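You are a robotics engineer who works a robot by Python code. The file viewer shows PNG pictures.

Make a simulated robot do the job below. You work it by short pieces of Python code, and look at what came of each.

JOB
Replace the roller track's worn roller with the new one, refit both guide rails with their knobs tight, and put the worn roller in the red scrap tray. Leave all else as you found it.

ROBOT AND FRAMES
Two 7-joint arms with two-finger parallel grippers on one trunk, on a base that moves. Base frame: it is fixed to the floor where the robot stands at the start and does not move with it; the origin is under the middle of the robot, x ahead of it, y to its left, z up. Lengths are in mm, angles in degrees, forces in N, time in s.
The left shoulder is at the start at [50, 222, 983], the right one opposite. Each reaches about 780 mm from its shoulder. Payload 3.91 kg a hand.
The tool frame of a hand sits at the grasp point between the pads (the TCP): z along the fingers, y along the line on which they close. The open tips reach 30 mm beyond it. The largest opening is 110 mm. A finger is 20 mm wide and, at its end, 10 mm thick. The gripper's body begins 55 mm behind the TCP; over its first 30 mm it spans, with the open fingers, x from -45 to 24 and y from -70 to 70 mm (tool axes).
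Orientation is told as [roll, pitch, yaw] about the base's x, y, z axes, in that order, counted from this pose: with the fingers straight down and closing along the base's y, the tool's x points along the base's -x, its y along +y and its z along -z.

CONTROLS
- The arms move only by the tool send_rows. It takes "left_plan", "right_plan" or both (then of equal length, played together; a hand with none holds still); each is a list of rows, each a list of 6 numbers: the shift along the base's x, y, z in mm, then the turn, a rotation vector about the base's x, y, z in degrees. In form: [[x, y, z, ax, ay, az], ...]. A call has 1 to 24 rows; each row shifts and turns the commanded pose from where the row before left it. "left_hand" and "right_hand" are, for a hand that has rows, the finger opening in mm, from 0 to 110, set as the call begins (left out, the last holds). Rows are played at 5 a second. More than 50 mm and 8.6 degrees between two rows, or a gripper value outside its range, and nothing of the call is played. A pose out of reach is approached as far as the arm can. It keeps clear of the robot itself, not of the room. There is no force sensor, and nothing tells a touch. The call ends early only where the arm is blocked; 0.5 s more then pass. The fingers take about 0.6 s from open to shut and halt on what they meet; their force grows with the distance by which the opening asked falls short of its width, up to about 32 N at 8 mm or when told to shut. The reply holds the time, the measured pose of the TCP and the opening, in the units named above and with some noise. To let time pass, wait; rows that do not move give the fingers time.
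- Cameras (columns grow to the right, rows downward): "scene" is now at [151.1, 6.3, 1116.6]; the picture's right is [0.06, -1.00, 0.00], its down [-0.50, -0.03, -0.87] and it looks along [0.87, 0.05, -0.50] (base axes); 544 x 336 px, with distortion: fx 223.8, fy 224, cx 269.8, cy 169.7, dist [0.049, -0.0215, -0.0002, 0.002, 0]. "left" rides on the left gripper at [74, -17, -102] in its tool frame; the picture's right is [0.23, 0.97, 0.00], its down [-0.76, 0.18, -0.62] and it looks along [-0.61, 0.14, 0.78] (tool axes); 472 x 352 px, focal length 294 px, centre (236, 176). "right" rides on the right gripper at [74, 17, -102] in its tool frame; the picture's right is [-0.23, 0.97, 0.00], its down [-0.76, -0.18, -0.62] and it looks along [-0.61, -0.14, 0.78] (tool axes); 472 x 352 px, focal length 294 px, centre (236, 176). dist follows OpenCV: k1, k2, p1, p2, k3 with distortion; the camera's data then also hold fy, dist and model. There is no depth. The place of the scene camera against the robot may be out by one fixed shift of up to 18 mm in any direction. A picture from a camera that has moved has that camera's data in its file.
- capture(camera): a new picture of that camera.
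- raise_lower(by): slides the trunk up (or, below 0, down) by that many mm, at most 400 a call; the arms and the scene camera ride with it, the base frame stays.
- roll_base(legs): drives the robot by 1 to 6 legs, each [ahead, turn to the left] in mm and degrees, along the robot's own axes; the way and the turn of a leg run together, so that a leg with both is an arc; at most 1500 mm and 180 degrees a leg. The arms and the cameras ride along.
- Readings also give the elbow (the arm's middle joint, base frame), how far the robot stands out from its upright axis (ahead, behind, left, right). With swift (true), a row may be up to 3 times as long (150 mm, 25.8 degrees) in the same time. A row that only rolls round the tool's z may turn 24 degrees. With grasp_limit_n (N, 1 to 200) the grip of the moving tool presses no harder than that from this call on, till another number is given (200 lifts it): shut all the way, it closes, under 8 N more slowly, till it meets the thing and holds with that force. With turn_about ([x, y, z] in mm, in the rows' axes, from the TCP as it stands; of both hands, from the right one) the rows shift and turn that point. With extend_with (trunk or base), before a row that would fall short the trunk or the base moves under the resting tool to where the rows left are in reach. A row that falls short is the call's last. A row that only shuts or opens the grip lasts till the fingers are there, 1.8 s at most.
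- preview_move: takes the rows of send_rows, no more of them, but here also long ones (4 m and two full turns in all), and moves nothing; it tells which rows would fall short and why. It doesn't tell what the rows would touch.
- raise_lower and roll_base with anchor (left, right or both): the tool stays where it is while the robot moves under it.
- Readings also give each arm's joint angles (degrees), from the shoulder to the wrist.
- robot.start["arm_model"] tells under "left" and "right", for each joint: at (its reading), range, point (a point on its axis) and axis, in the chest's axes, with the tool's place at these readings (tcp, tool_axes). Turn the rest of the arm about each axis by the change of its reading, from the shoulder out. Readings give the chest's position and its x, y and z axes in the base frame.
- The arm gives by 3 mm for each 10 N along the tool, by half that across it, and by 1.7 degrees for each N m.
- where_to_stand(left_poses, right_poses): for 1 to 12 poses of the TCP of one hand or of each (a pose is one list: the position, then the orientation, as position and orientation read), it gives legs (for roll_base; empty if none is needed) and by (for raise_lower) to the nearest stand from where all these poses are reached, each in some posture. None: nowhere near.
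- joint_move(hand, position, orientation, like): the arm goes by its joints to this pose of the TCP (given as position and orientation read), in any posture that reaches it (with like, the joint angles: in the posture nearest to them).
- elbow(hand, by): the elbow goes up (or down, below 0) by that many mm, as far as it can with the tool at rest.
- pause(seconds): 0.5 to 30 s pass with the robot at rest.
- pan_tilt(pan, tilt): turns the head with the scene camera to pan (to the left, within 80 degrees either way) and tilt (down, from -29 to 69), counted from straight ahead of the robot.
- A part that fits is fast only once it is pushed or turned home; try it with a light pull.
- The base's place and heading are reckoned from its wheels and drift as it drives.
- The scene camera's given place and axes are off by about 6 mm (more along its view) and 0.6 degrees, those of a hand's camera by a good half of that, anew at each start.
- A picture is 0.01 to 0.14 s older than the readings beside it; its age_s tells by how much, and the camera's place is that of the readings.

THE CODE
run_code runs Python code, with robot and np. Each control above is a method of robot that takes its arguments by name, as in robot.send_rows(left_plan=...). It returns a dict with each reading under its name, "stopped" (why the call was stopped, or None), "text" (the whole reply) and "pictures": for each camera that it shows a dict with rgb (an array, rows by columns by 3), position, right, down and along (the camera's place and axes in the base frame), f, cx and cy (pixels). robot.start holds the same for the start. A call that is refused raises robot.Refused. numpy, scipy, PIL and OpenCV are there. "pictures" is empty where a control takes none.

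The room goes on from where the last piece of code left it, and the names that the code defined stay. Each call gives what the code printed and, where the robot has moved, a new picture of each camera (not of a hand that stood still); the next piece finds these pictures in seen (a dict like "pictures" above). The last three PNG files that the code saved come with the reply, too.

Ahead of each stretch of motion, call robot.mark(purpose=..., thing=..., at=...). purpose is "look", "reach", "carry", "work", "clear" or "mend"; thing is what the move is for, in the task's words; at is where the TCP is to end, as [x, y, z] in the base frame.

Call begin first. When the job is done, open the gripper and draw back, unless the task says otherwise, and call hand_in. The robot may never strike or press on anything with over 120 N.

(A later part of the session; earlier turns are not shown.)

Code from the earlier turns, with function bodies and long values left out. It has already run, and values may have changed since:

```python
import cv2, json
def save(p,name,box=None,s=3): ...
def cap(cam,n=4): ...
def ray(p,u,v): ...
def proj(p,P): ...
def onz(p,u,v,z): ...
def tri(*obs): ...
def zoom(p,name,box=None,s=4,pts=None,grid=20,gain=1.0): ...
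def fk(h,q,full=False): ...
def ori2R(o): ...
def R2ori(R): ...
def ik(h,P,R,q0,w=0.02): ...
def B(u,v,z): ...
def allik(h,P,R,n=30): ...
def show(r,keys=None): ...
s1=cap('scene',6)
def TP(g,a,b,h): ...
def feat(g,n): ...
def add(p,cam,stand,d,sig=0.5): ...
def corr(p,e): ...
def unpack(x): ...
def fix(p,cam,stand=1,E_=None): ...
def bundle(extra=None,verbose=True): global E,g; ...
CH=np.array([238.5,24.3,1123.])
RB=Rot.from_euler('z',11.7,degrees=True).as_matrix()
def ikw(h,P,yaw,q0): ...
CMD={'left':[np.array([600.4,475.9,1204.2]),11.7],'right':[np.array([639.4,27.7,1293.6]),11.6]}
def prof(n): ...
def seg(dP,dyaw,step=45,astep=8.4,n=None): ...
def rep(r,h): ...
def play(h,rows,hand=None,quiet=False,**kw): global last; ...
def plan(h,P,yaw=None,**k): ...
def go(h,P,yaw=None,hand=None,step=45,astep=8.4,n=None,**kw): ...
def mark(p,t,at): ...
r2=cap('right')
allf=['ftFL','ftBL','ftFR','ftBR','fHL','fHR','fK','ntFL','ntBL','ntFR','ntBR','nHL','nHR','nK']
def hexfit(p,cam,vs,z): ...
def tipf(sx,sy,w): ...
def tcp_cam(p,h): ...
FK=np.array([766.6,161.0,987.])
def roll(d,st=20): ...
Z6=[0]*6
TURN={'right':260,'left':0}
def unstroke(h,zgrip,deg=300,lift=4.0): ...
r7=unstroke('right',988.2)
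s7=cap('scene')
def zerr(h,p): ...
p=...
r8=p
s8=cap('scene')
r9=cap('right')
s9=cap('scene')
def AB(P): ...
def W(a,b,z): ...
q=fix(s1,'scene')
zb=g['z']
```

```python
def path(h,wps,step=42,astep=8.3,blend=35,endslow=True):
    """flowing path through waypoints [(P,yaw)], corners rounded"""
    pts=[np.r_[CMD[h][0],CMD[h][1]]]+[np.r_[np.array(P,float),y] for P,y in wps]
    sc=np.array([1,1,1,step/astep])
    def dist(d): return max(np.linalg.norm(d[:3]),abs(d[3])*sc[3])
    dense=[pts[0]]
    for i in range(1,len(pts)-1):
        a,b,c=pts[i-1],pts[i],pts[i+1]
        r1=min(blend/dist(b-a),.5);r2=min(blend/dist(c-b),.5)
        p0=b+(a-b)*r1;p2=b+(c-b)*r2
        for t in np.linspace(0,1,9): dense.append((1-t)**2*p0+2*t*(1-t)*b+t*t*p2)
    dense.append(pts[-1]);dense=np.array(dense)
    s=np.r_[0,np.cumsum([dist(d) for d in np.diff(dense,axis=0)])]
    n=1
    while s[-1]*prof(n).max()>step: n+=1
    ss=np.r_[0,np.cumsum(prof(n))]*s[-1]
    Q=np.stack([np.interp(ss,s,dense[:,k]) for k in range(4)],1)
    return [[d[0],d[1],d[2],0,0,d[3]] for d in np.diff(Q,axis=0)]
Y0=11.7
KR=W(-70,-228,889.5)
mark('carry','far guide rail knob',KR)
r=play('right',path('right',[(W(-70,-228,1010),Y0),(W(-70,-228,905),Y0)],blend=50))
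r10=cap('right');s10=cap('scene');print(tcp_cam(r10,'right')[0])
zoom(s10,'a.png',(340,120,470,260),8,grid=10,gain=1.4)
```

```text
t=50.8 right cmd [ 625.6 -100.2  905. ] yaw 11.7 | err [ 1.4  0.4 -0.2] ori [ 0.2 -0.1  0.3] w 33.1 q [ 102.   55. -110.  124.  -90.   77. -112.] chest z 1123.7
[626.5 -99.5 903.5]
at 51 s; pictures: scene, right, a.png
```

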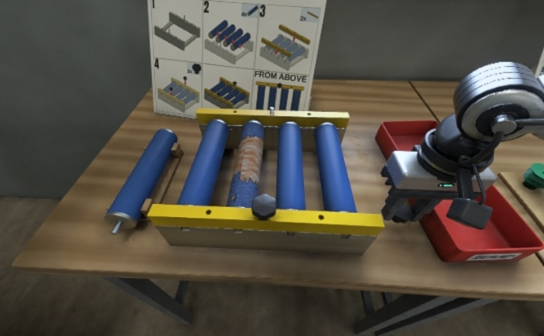

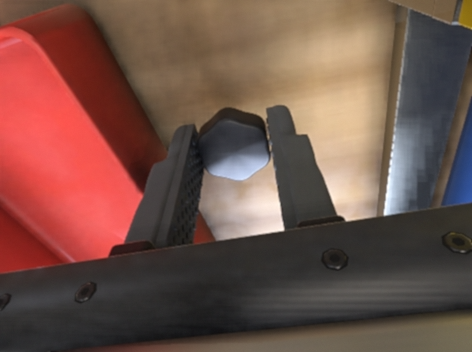

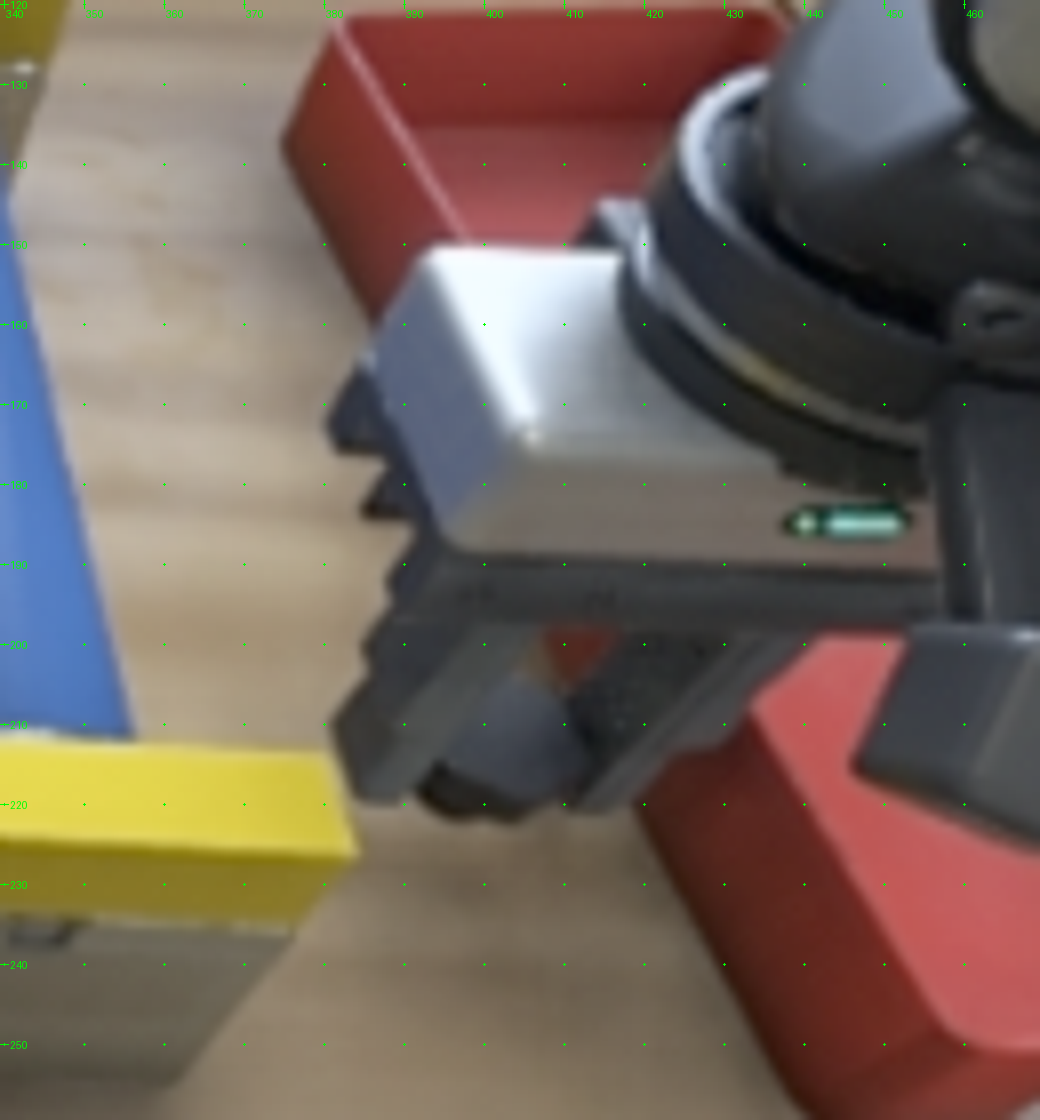

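```python
r=go('right',W(-70,-228,888.5),step=6)
r11=cap('right');print(tcp_cam(r11,'right')[0],zerr('right',r11))
zoom(r11,'a.png',(150,60,330,230),6,grid=10,gain=1.6)
```

```text
t=51.8 right cmd [ 625.6 -100.2  888.5] yaw 11.7 | err [-0.4  0.3 -0.2] ori [0.2 0.  0.2] w 33.1 q [ 100.   54. -112.  124.  -92.   76. -112.] chest z 1123.8
[625.8 -99.  888.5] -0.11763867814670448
at 52 s; pictures: scene, right, a.png
```

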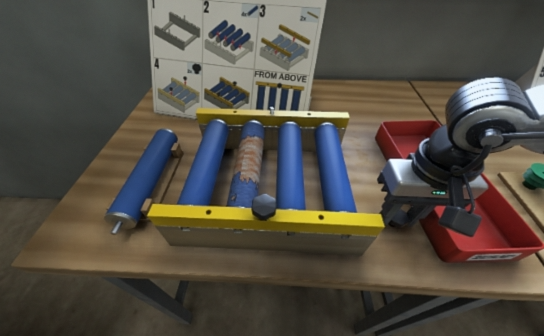

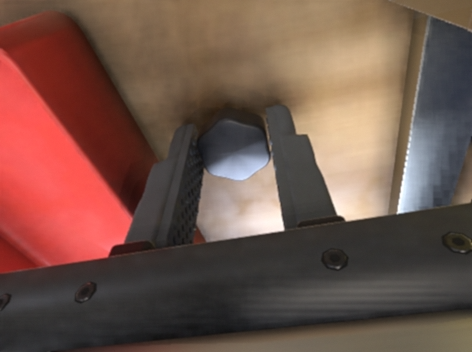

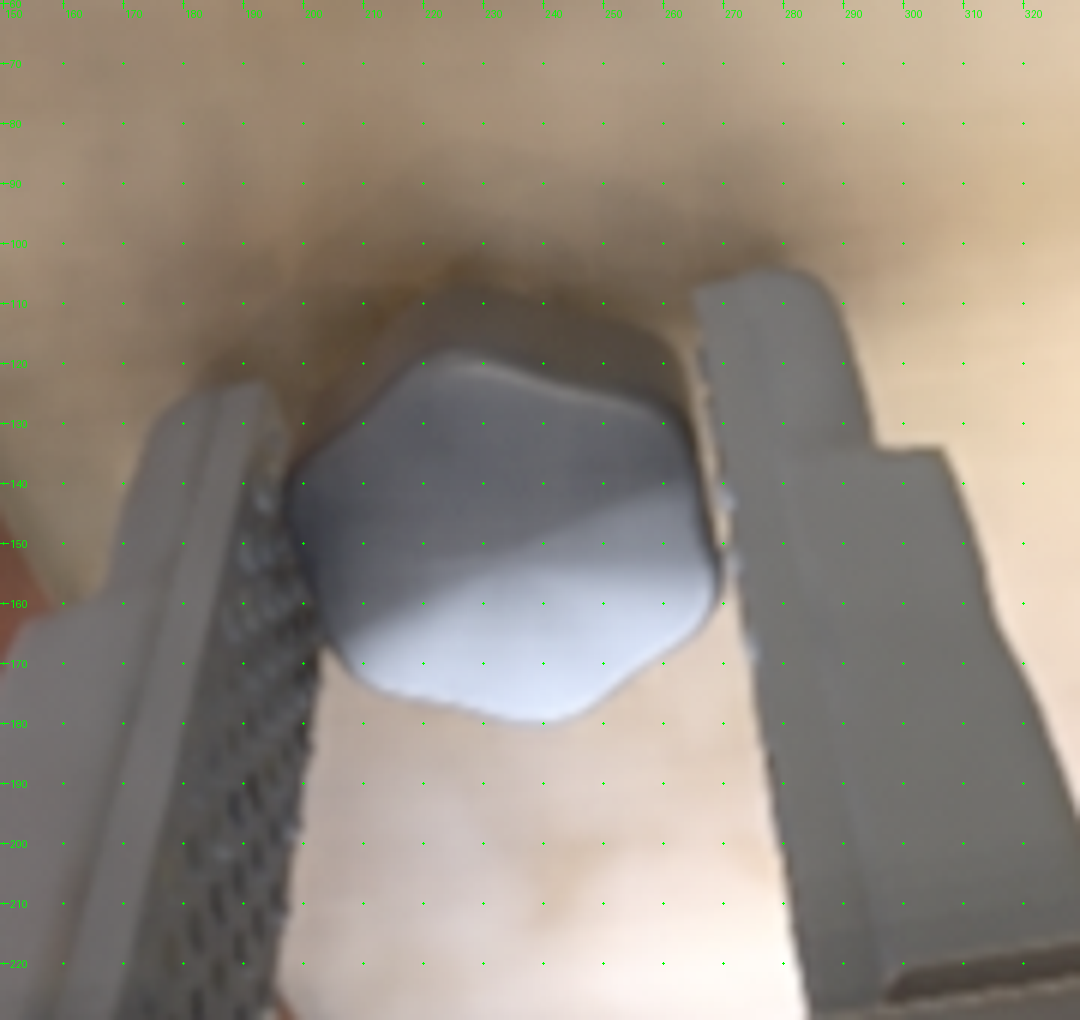

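```python
r=play('right',[[0,0,-2,0,0,0]])
r12=cap('right');print(tcp_cam(r12,'right')[0],zerr('right',r12))
def shift(p1,p2,box):
    a=cv2.cvtColor(p1['rgb'],cv2.COLOR_RGB2GRAY).astype(np.float32)[box[1]:box[3],box[0]:box[2]]
    b=cv2.cvtColor(p2['rgb'],cv2.COLOR_RGB2GRAY).astype(np.float32)[box[1]:box[3],box[0]:box[2]]
    M=np.eye(2,3,dtype=np.float32)
    try: cc,M=cv2.findTransformECC(a,b,M,cv2.MOTION_TRANSLATION,(3,100,1e-6),None,3);return M[:,2].round(2).tolist(),round(cc,3)
    except Exception as e: return 'fail'
print(shift(r11,r12,(380,0,472,60)),shift(r11,r12,(0,0,100,80)),shift(r11,r12,(195,110,270,190)))
print(shift(r10,r11,(380,0,472,60)),shift(r10,r11,(0,0,100,80)))
```

```text
t=52.3 right cmd [ 625.6 -100.2  886.5] yaw 11.7 | err [-0.5  0.4  1.7] ori [ 0.1 -0.1  0.2] w 33.1 q [ 100.   54. -111.  124.  -92.   76. -112.] chest z 1123.9
[625.7 -98.8 888.5] 1.8308275170345496
([0.1599999964237213, 0.5299999713897705], 0.972) ([-0.11999999731779099, 0.20999999344348907], 0.994) ([-0.009999999776482582, 0.019999999552965164], 1.0)
([1.2000000476837158, -0.27000001072883606], 0.749) ([-32.11000061035156, 8.520000457763672], 0.932)
at 52 s; pictures: scene
```

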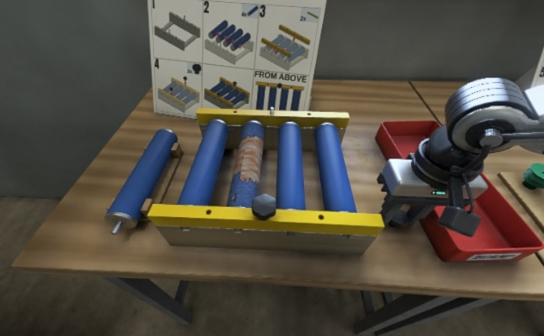

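```python
KRz=888.3
mark('clear','far guide rail knob',W(-70,-228,960))
play('right',[Z6],hand=46,quiet=True)
mark('reach','far guide rail',np.r_[FK[:2],957])
r=play('right',path('right',[(W(-70,-228,1005),Y0),(W(60,-80,1025),-55),(np.r_[FK[:2],1020],-78.3),(np.r_[FK[:2],1000],-78.3)],blend=40))
r13=cap('right');s13=cap('scene');print(tcp_cam(r13,'right')[0])
zoom(fix(r13,'right'),'a.png',None,3.3,pts=[feat(g,n) for n in allf+['fHC']],gain=1.2)
zoom(s13,'b.png',(340,120,470,260),6,grid=10,gain=1.4)
```

```text
t=56.8 right cmd [ 766.6  161.  1000. ] yaw -78.3 | err [ 1.  -0.2 -0.3] ori [-0.2 -0.1  0.1] w 46.4 q [ 104.   -7. -106.   42.  -68.   89.  -44.] chest z 1123.0
[767.1 160.6 999.9]
at 57 s; pictures: scene, right, a.png, b.png
```

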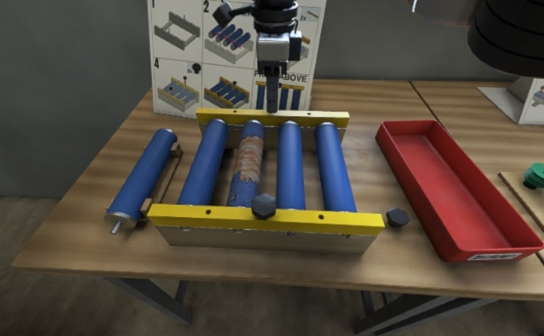

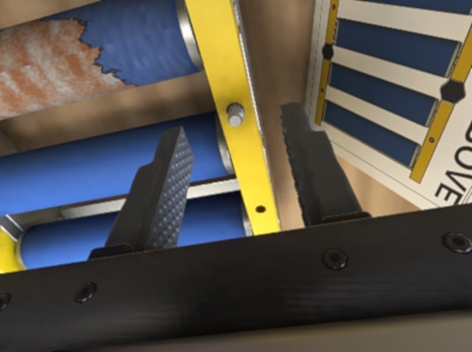

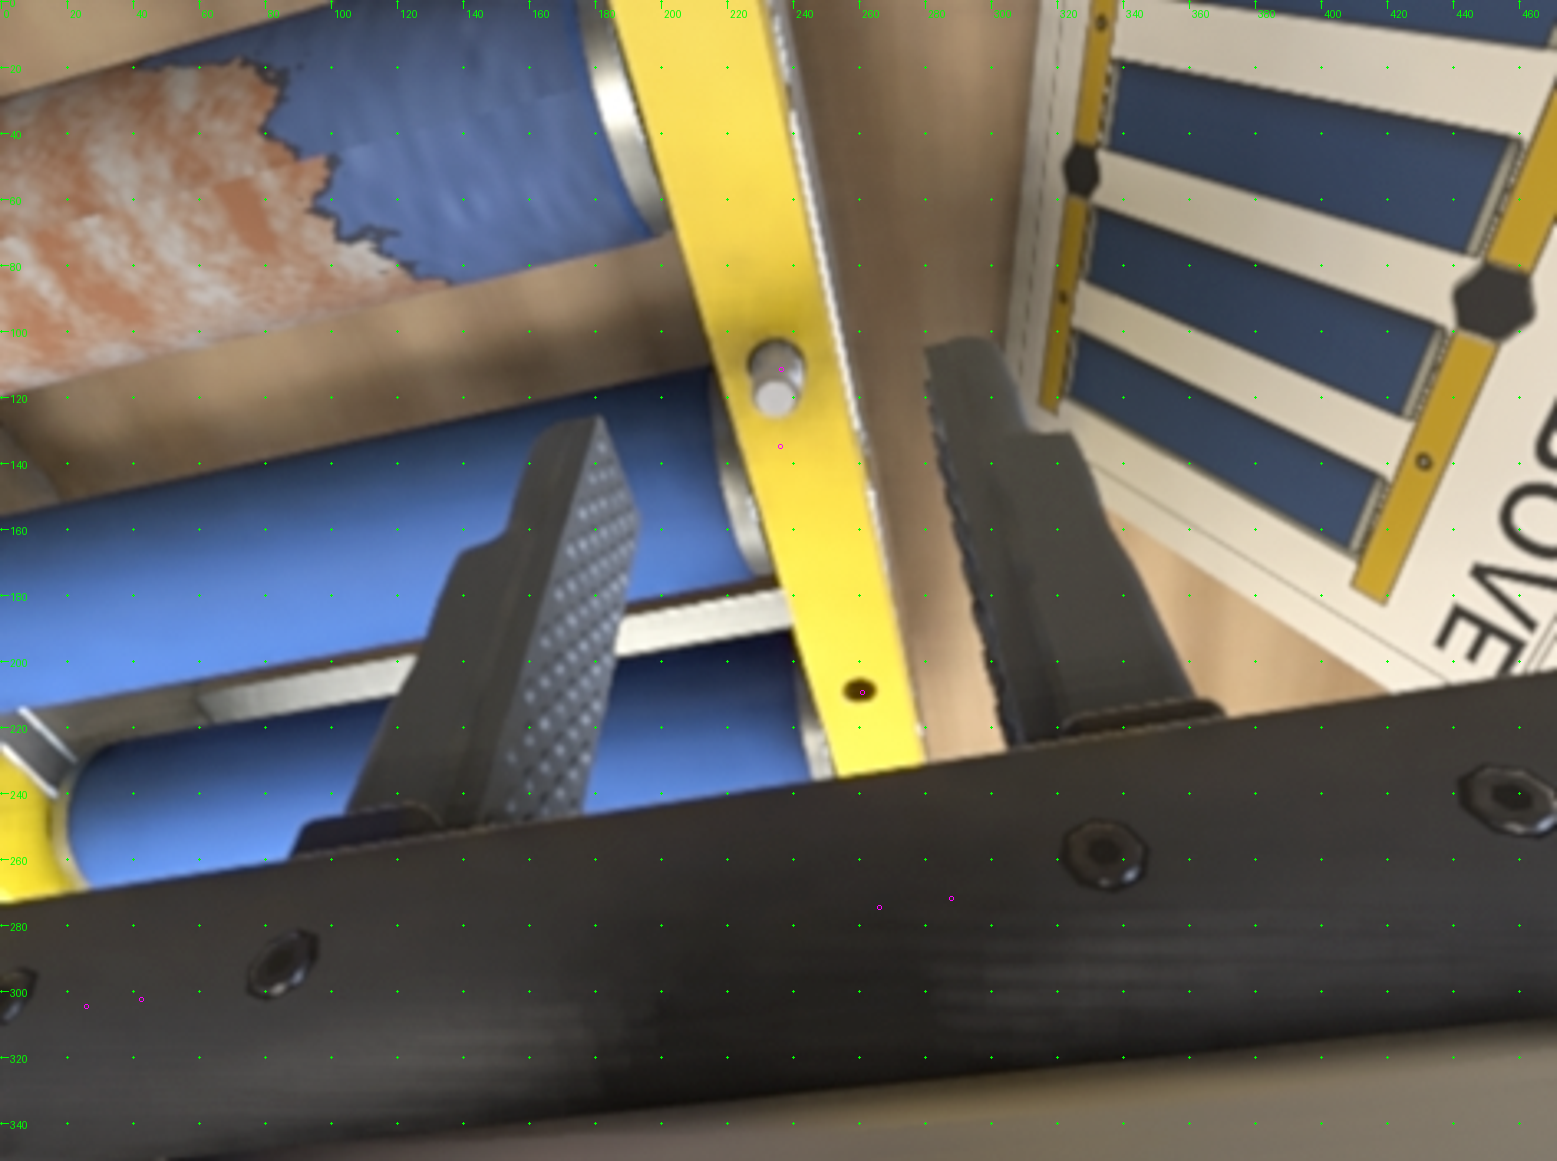

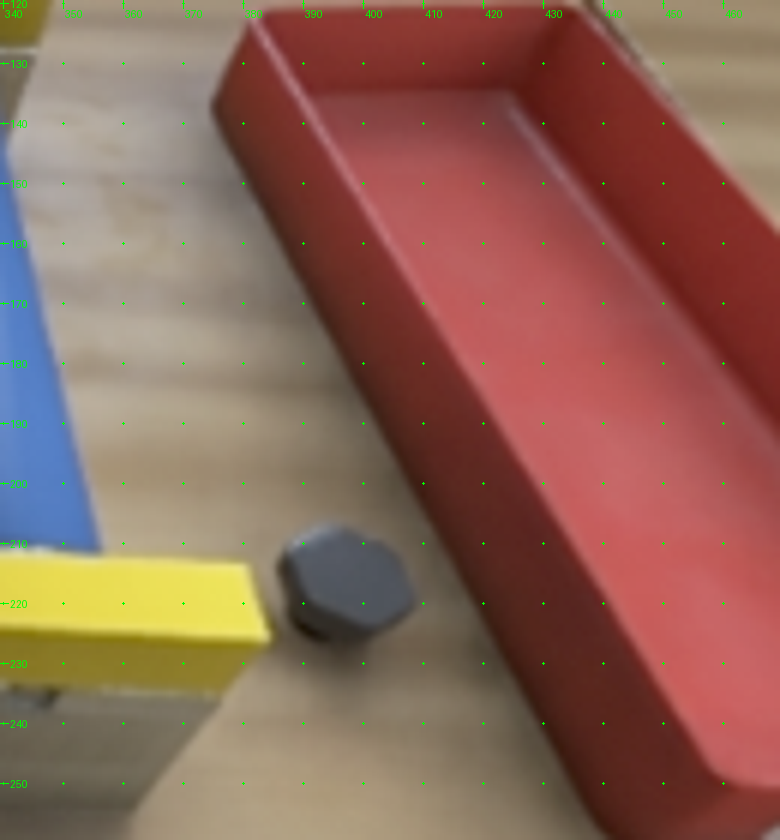

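```python
FR=np.array([766.3,161.4,957.])
r=go('right',FR,step=15);r14=cap('right')
r=play('right',[Z6],hand=0)
r15=cap('right');print(tcp_cam(r14,'right')[0],tcp_cam(r15,'right')[0])
print(shift(r14,r15,(0,20,120,120)),shift(r14,r15,(350,20,472,150)),shift(r14,r15,(220,140,250,175)))
zoom(r14,'a.png',(130,40,340,250),5,grid=10,gain=1.3)
zoom(r15,'b.png',(130,40,340,250),5,grid=10,gain=1.3)
```

```text
t=58.0 right cmd [766.3 161.4 957. ] yaw -78.3 | err [2.5 0.7 0. ] ori [-0.1 -0.1  0.1] w 46.4 q [ 100.   -6. -108.   44.  -70.   84.  -43.] chest z 1123.0
t=59.2 right cmd [766.3 161.4 957. ] yaw -78.3 | err [ 1.5 -0.2  0.6] ori [-0.1 -0.1  0.1] w 18.7 q [ 100.   -6. -108.   44.  -70.   84.  -42.] chest z 1123.0
[768.  162.9 956.3] [766.6 161.5 956.2]
([0.5400000214576721, -1.2999999523162842], 0.993) ([1.1200000047683716, -0.9100000262260437], 0.998) ([1.5800000429153442, -0.9300000071525574], 0.843)
at 59 s; pictures: scene, right, a.png, b.png
```

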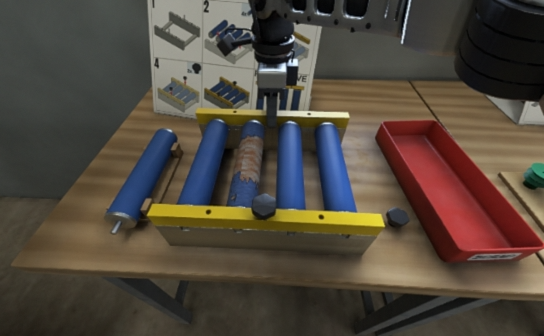

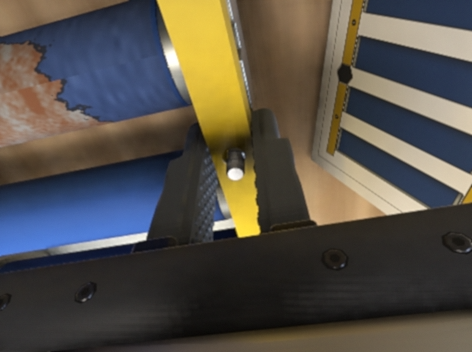

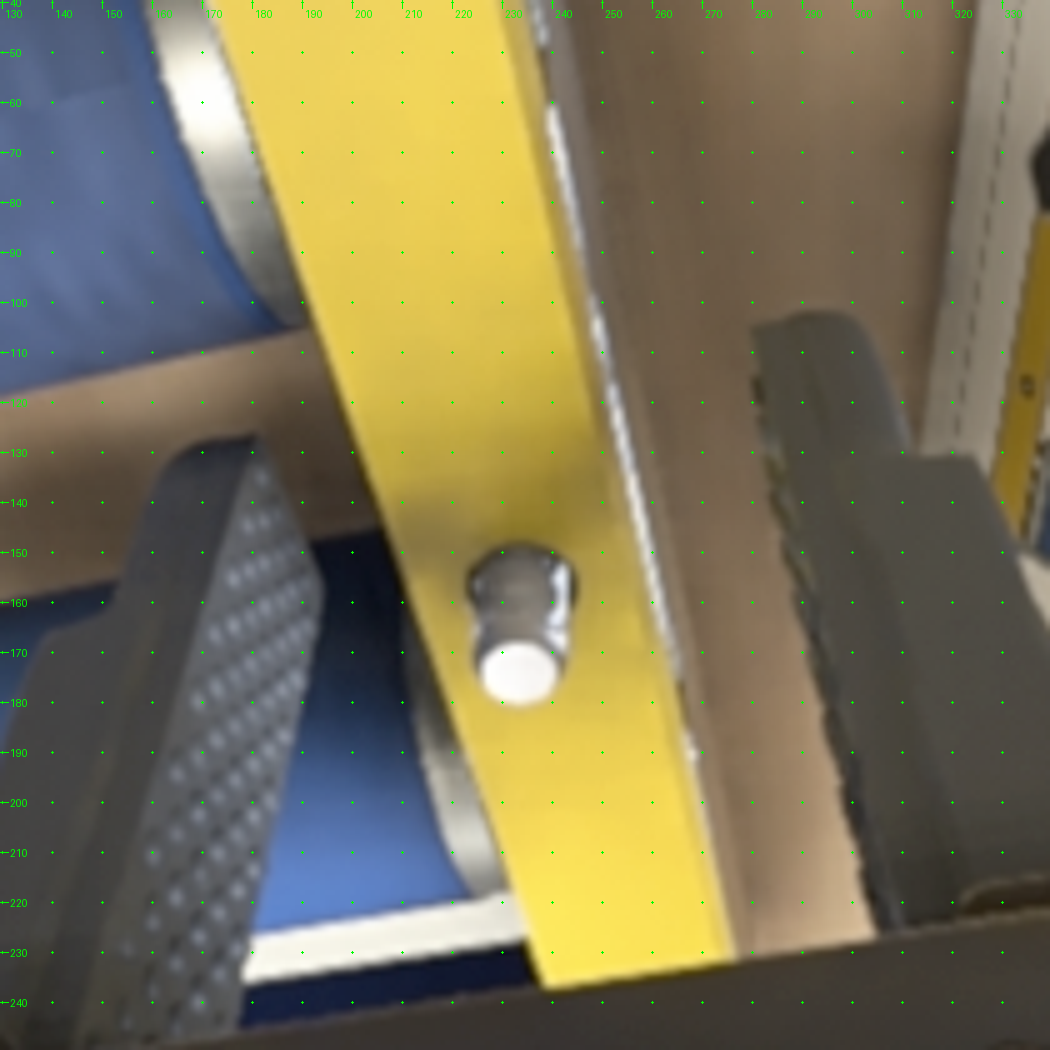

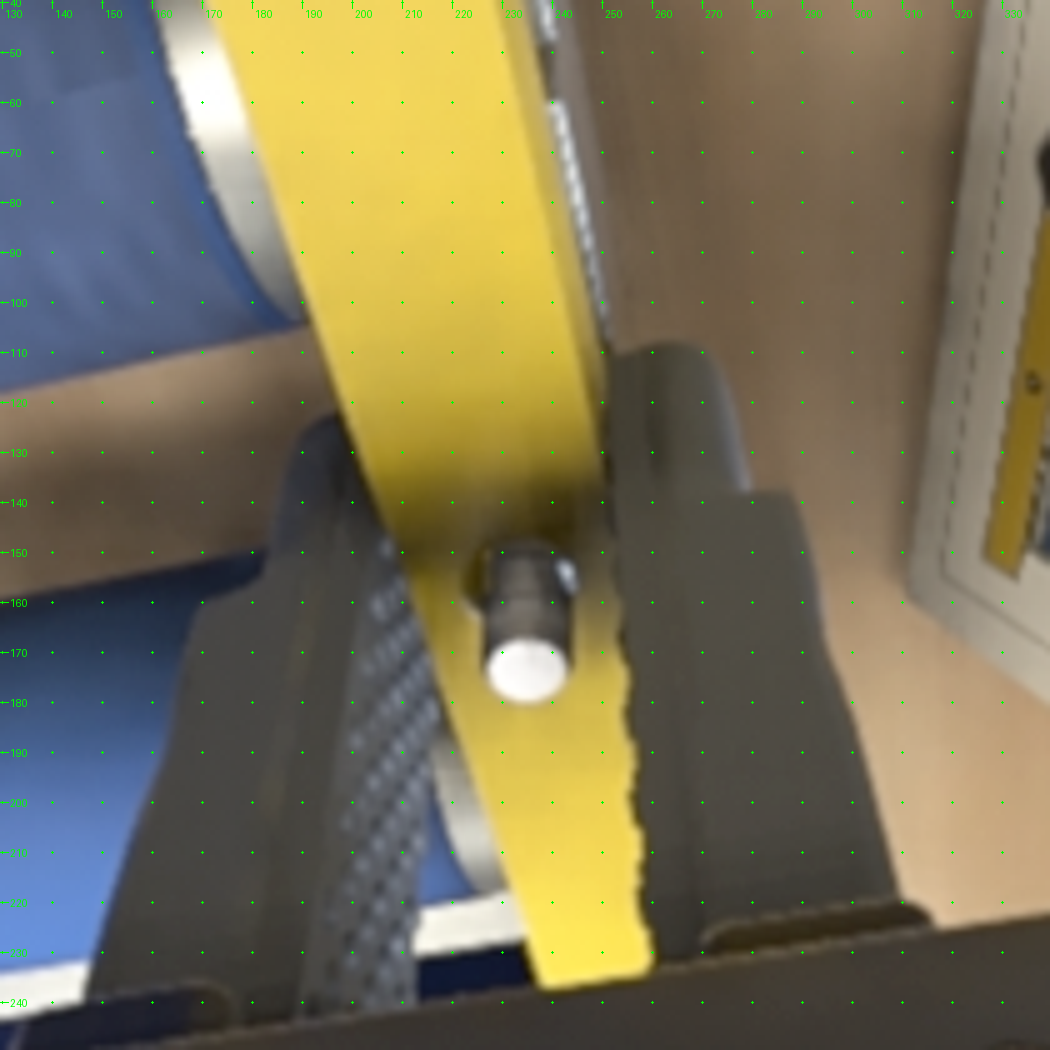

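```python
FR=np.array([766.7,161.5,957.])
mark('carry','far guide rail',W(135,-213,887))
r=play('right',[[0.4,0.1,3,0,0,0],[0,0,5,0,0,0],[0,0,8,0,0,0]]+[[0,0,12,0,0,0]]*3+[[0,0,8,0,0,0],[0,0,5,0,0,0]])
r16=cap('right');s16=cap('scene');print(tcp_cam(r16,'right')[0])
zoom(r16,'a.png',(130,40,340,250),5,grid=10,gain=1.3)
zoom(s16,'b.png',(180,60,370,150),8,grid=10,gain=1.3)
```

```text
t=61.3 right cmd [ 766.7  161.5 1022. ] yaw -78.3 | err [1.8 0.4 0.2] ori [-0.2 -0.1  0.2] w 18.7 q [ 105.   -8. -105.   39.  -68.   92.  -45.] chest z 1123.0
[ 767.5  162.1 1021.2]
at 61 s; pictures: scene, right, a.png, b.png
```

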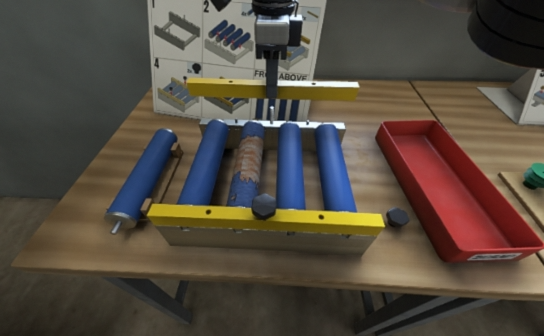

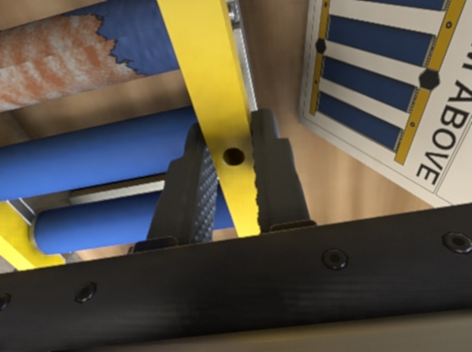

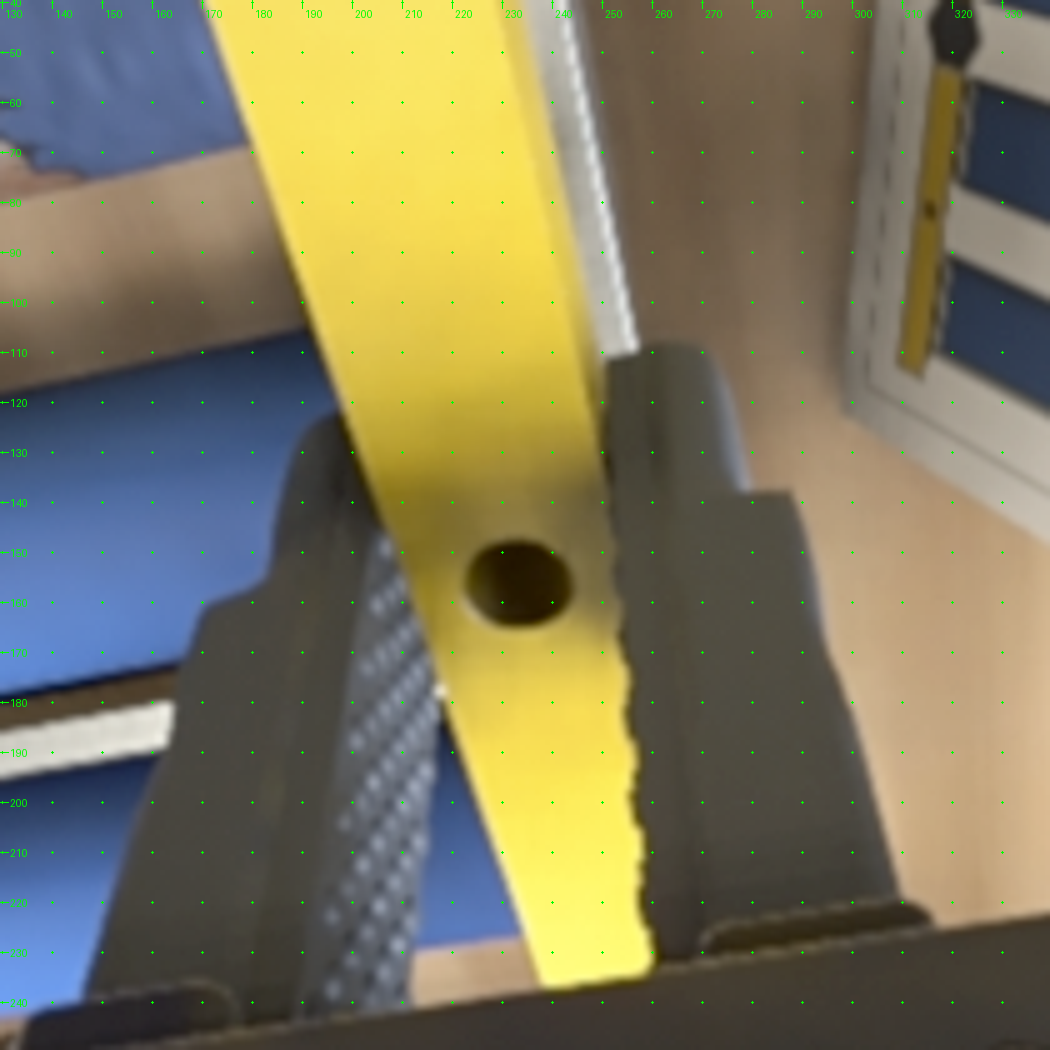

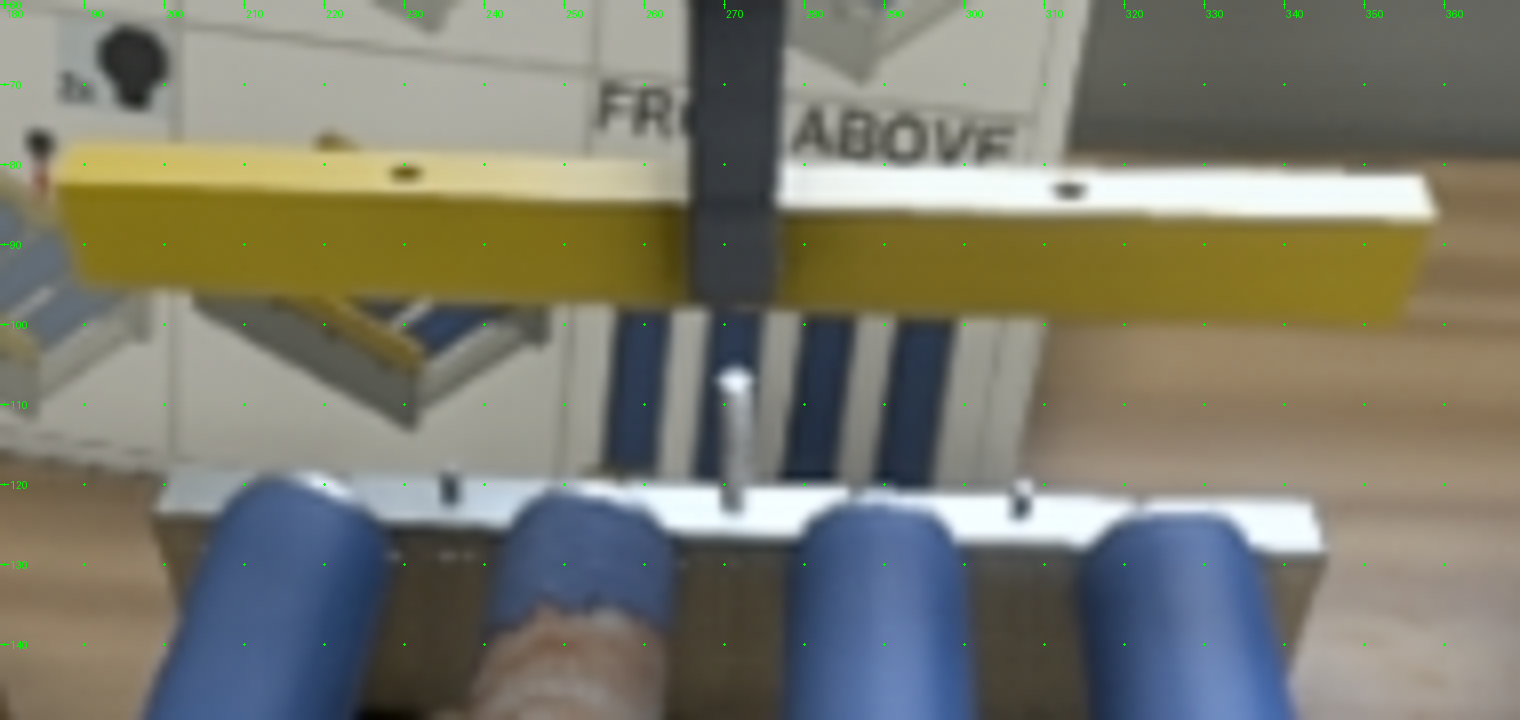

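```python
RR=W(135,-213,886.5)
rows=path('right',[(W(135,-213,1012),Y0),(W(135,-213,900),Y0)],blend=30)
print(robot.preview_move(right_plan=[[float(x) for x in w] for w in rows[:24]])['text'],len(rows))
r=play('right',rows)
r17=cap('right');s17=cap('scene')
zoom(s17,'a.png',(300,60,470,260),6,grid=10,gain=1.3)
```

```text
every row is in reach 17
t=65.2 right cmd [823.4 -44.2 900. ] yaw 11.7 | err [-0.7 -0.1 -1.8] ori [ 0.1 -0.1 -0.1] w 18.7 q [  95.   27. -107.   66.  -80.   79. -143.] chest z 1124.2
at 65 s; pictures: scene, right, a.png
```

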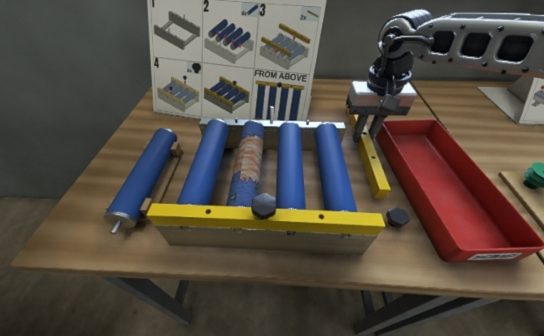

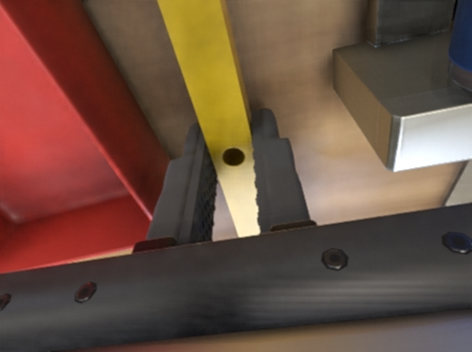

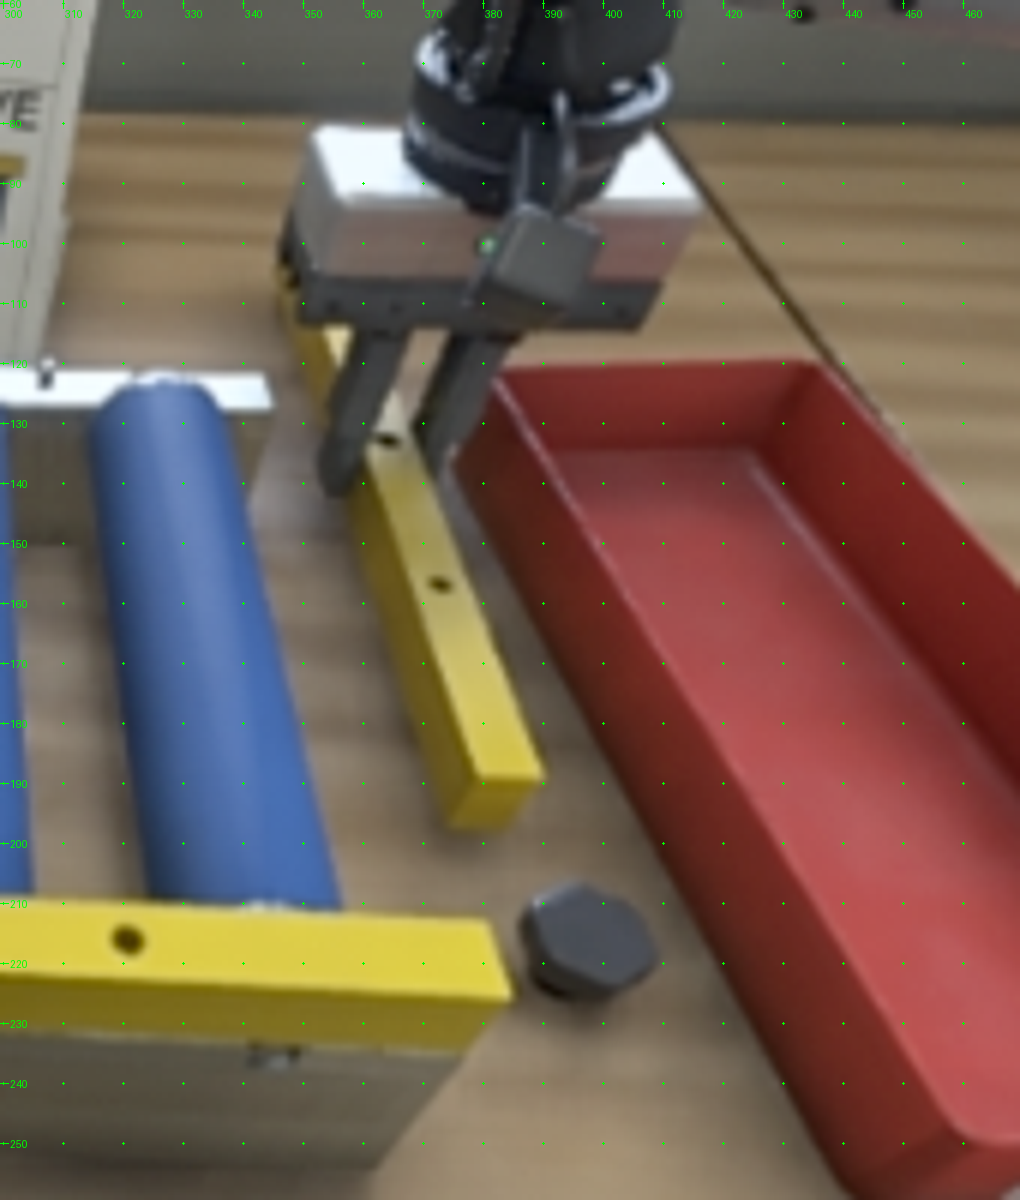

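```python
r=go('right',W(135,-213,885.5),step=6)
r18=cap('right');print(tcp_cam(r18,'right')[0],zerr('right',r18),shift(r15,r18,(170,0,240,100)),shift(r16,r18,(215,140,250,175)))
```

```text
t=66.1 right cmd [823.4 -44.2 885.5] yaw 11.7 | err [-0.2  0.6  1.3] ori [ 0.1 -0.1 -0.1] w 18.7 q [  94.   26. -107.   65.  -80.   78. -143.] chest z 1124.2
[823.5 -43.3 885.9] 0.8487031827562532 ([1.159999966621399, -0.3100000023841858], 0.691) ([-0.33000001311302185, 0.7200000286102295], 0.878)
at 66 s; pictures: scene, right
```

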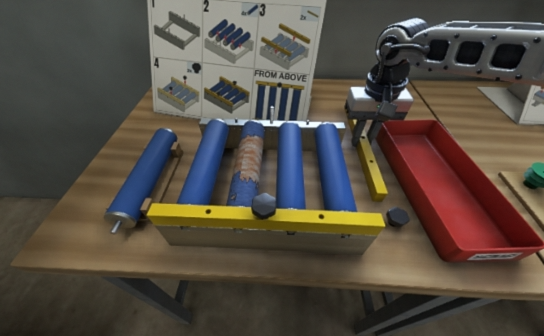

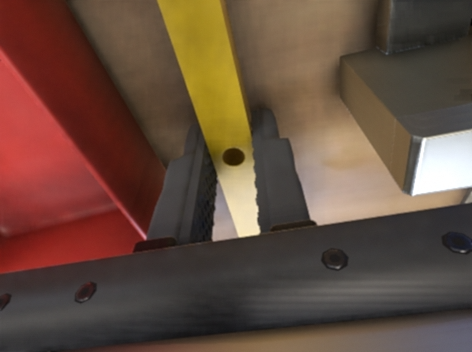

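```python
RRz=886.5
mark('clear','far guide rail',W(135,-213,1000))
r=play('right',[Z6]+plan('right',W(135,-213,1000),step=35),hand=38)
r19=cap('right')
nK=feat(g,'nK');print(nK)
qa=np.array(last['left_joint angles']);
qb,e,el=ikw('left',[nK[0],nK[1],1090],-108.3,[120,15,-103,112,113,-82,-27]);print(qb,e,el)
for t in np.linspace(0,1,11):
    P,A,pts=fk('left',qa+(qb-qa)*t,1);print(round(t,1),AB(RB@P+CH),(RB@A[:,2]).round(2).tolist(),AB(RB@pts[3]+CH))
```

```text
t=68.1 right cmd [ 823.4  -44.2 1000. ] yaw 11.7 | err [ 1.4  0.1 -1.1] ori [ 0.1 -0.1 -0.1] w 37.9 q [ 104.   26. -102.   64.  -76.   90. -144.] chest z 1124.1
[528.4 112.6 973.5]
[125.  22. -93. 113. 124. -87. -31.] 0.0 [ 451.  391. 1285.]
0.0 [  22.9  341.7 1205.6] [0.0, 0.0, -1.0] [-252.6  382.8 1319.5]
0.1 [ -26.1  420.1 1203.8] [0.11, -0.08, -0.99] [-316.5  427.7 1299.4]
0.2 [ -62.2  461.5 1169.1] [0.21, -0.21, -0.95] [-361.2  462.  1253.8]
0.3 [ -71.2  460.6 1120.3] [0.28, -0.37, -0.88] [-376.9  483.8 1194.7]
0.4 [ -54.5  418.8 1080.5] [0.3, -0.53, -0.79] [-361.   491.9 1137.4]
0.5 [ -27.5  344.1 1065.4] [0.25, -0.66, -0.71] [-318.2  486.  1096.7]
0.6 [ -10.9  250.3 1075.6] [0.14, -0.73, -0.68] [-259.5  466.6 1083.3]
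0.7 [ -18.6  154.2 1098. ] [0.01, -0.69, -0.72] [-199.6  435.  1101.4]
0.8 [ -50.    72.3 1113.8] [-0.08, -0.56, -0.83] [-153.4  393.1 1148. ]
0.9 [ -90.9   18.1 1111. ] [-0.09, -0.32, -0.94] [-132.2  343.  1213.5]
1.0 [-121.4   -0.8 1091.6] [-0.0, -0.0, -1.0] [-141.7  287.5 1284.7]
at 68 s; pictures: scene, right
```

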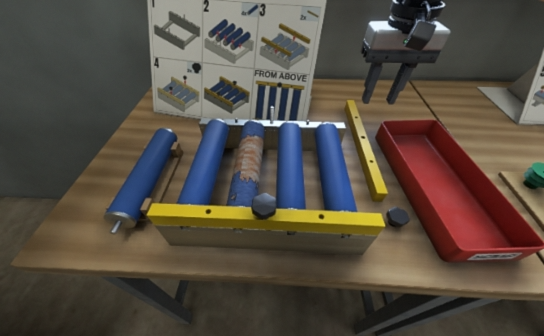

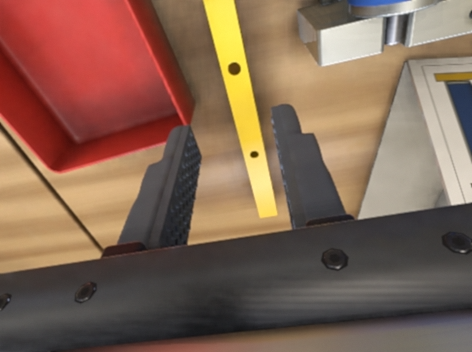

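```python
mark('reach','near guide rail knob',[nK[0],nK[1],987])
r=robot.joint_move(hand='left',position=[528.0,112.5,1100.0],orientation=[0,0,-108.3],like=[122.,22.,-95.,113.,120.,-86.,-30.])
CMD['left']=[np.array([528.0,112.5,1100.0]),-108.3];rep(r,'left');print(r['left_elbow'])
l2=cap('left');print(tcp_cam(l2,'left')[0])
zoom(fix(l2,'left'),'a.png',None,3.3,pts=[feat(g,n) for n in allf],gain=1.2)
```

```text
t=73.6 left cmd [ 528.   112.5 1100. ] yaw -108.3 | err [0.4 0.2 1.2] ori [-0.1  0.   0.2] w 110.1 q [123.  22. -90. 112. 124. -90. -30.] chest z 1120.5
[454.3, 392.9, 1276.5]
[ 528.3  111.9 1099.4]
at 74 s; pictures: scene, left, a.png
```

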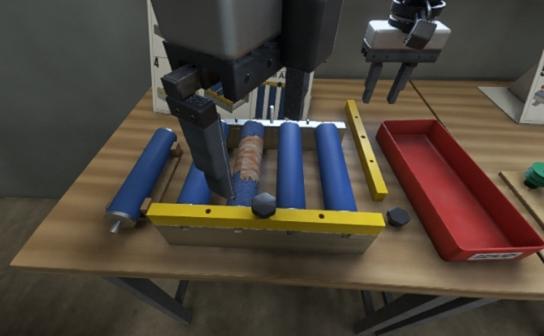

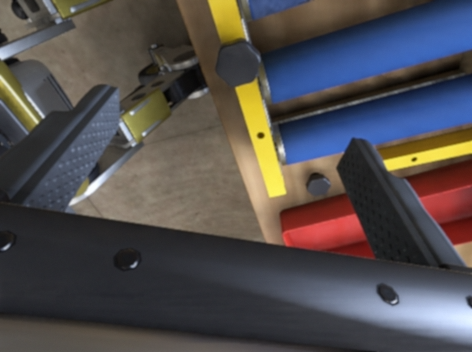

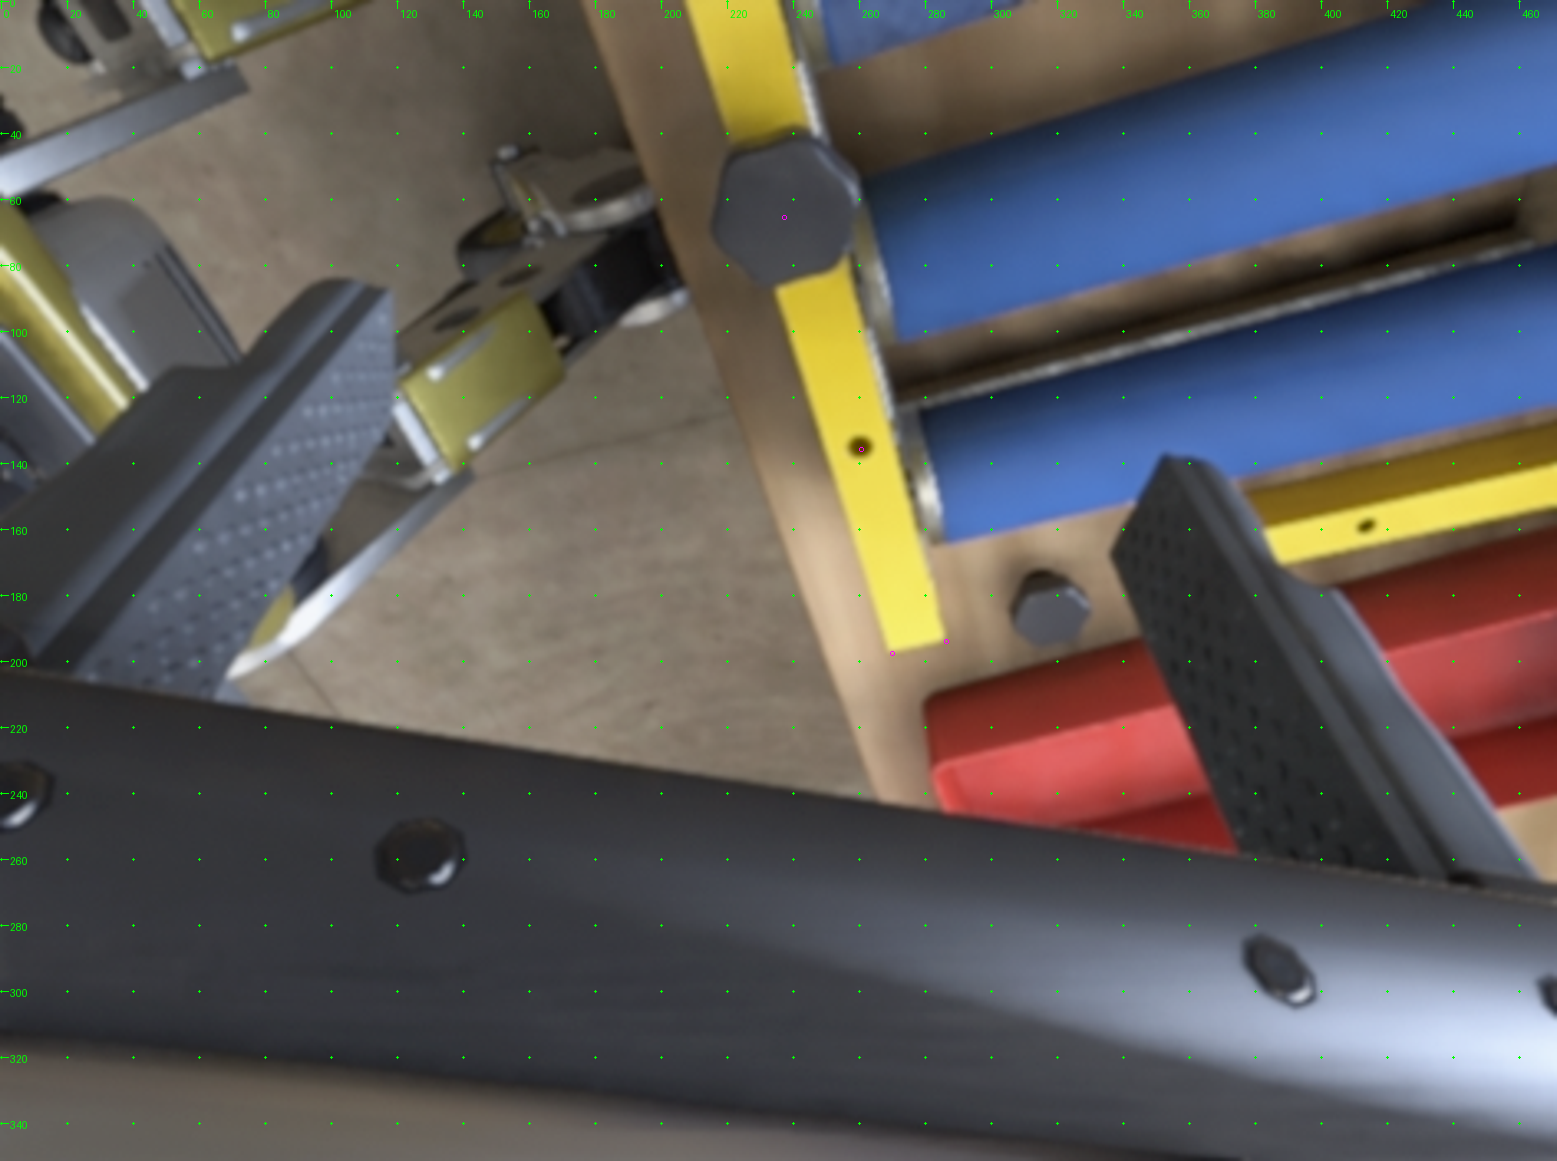

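```python
add(l2,'left',1,dict(nK=(237.3,65),nHR=(260.3,135),ntFR=(269.3,197),ntBR=(285.7,193.3)))
pv=robot.preview_move(left_plan=[[0,0,-78,0,0,-120],[0,0,-35,0,0,0],[0,0,0,0,0,150],[0,0,0,0,0,150]]);print(pv['text'])
if 'every row' in pv['text']:
    r=go('left',[528.0,112.5,1020],-228.3,hand=46)
    l3=cap('left');print(tcp_cam(l3,'left')[0])
    zoom(fix(l3,'left'),'a.png',(120,50,360,250),5,pts=[feat(g,n) for n in allf],gain=1.4,grid=10)
```

```text
every row is in reach
t=77.4 left cmd [ 528.   112.5 1020. ] yaw -228.3 | err [ 0.5  0.1 -0.6] ori [-0.2 -0.1  0.2] w 46.3 q [ 101.   22.  -82.  119.  105.  -95. -141.] chest z 1124.1
[ 528.5  111.4 1021.5]
at 77 s; pictures: scene, left, a.png
```

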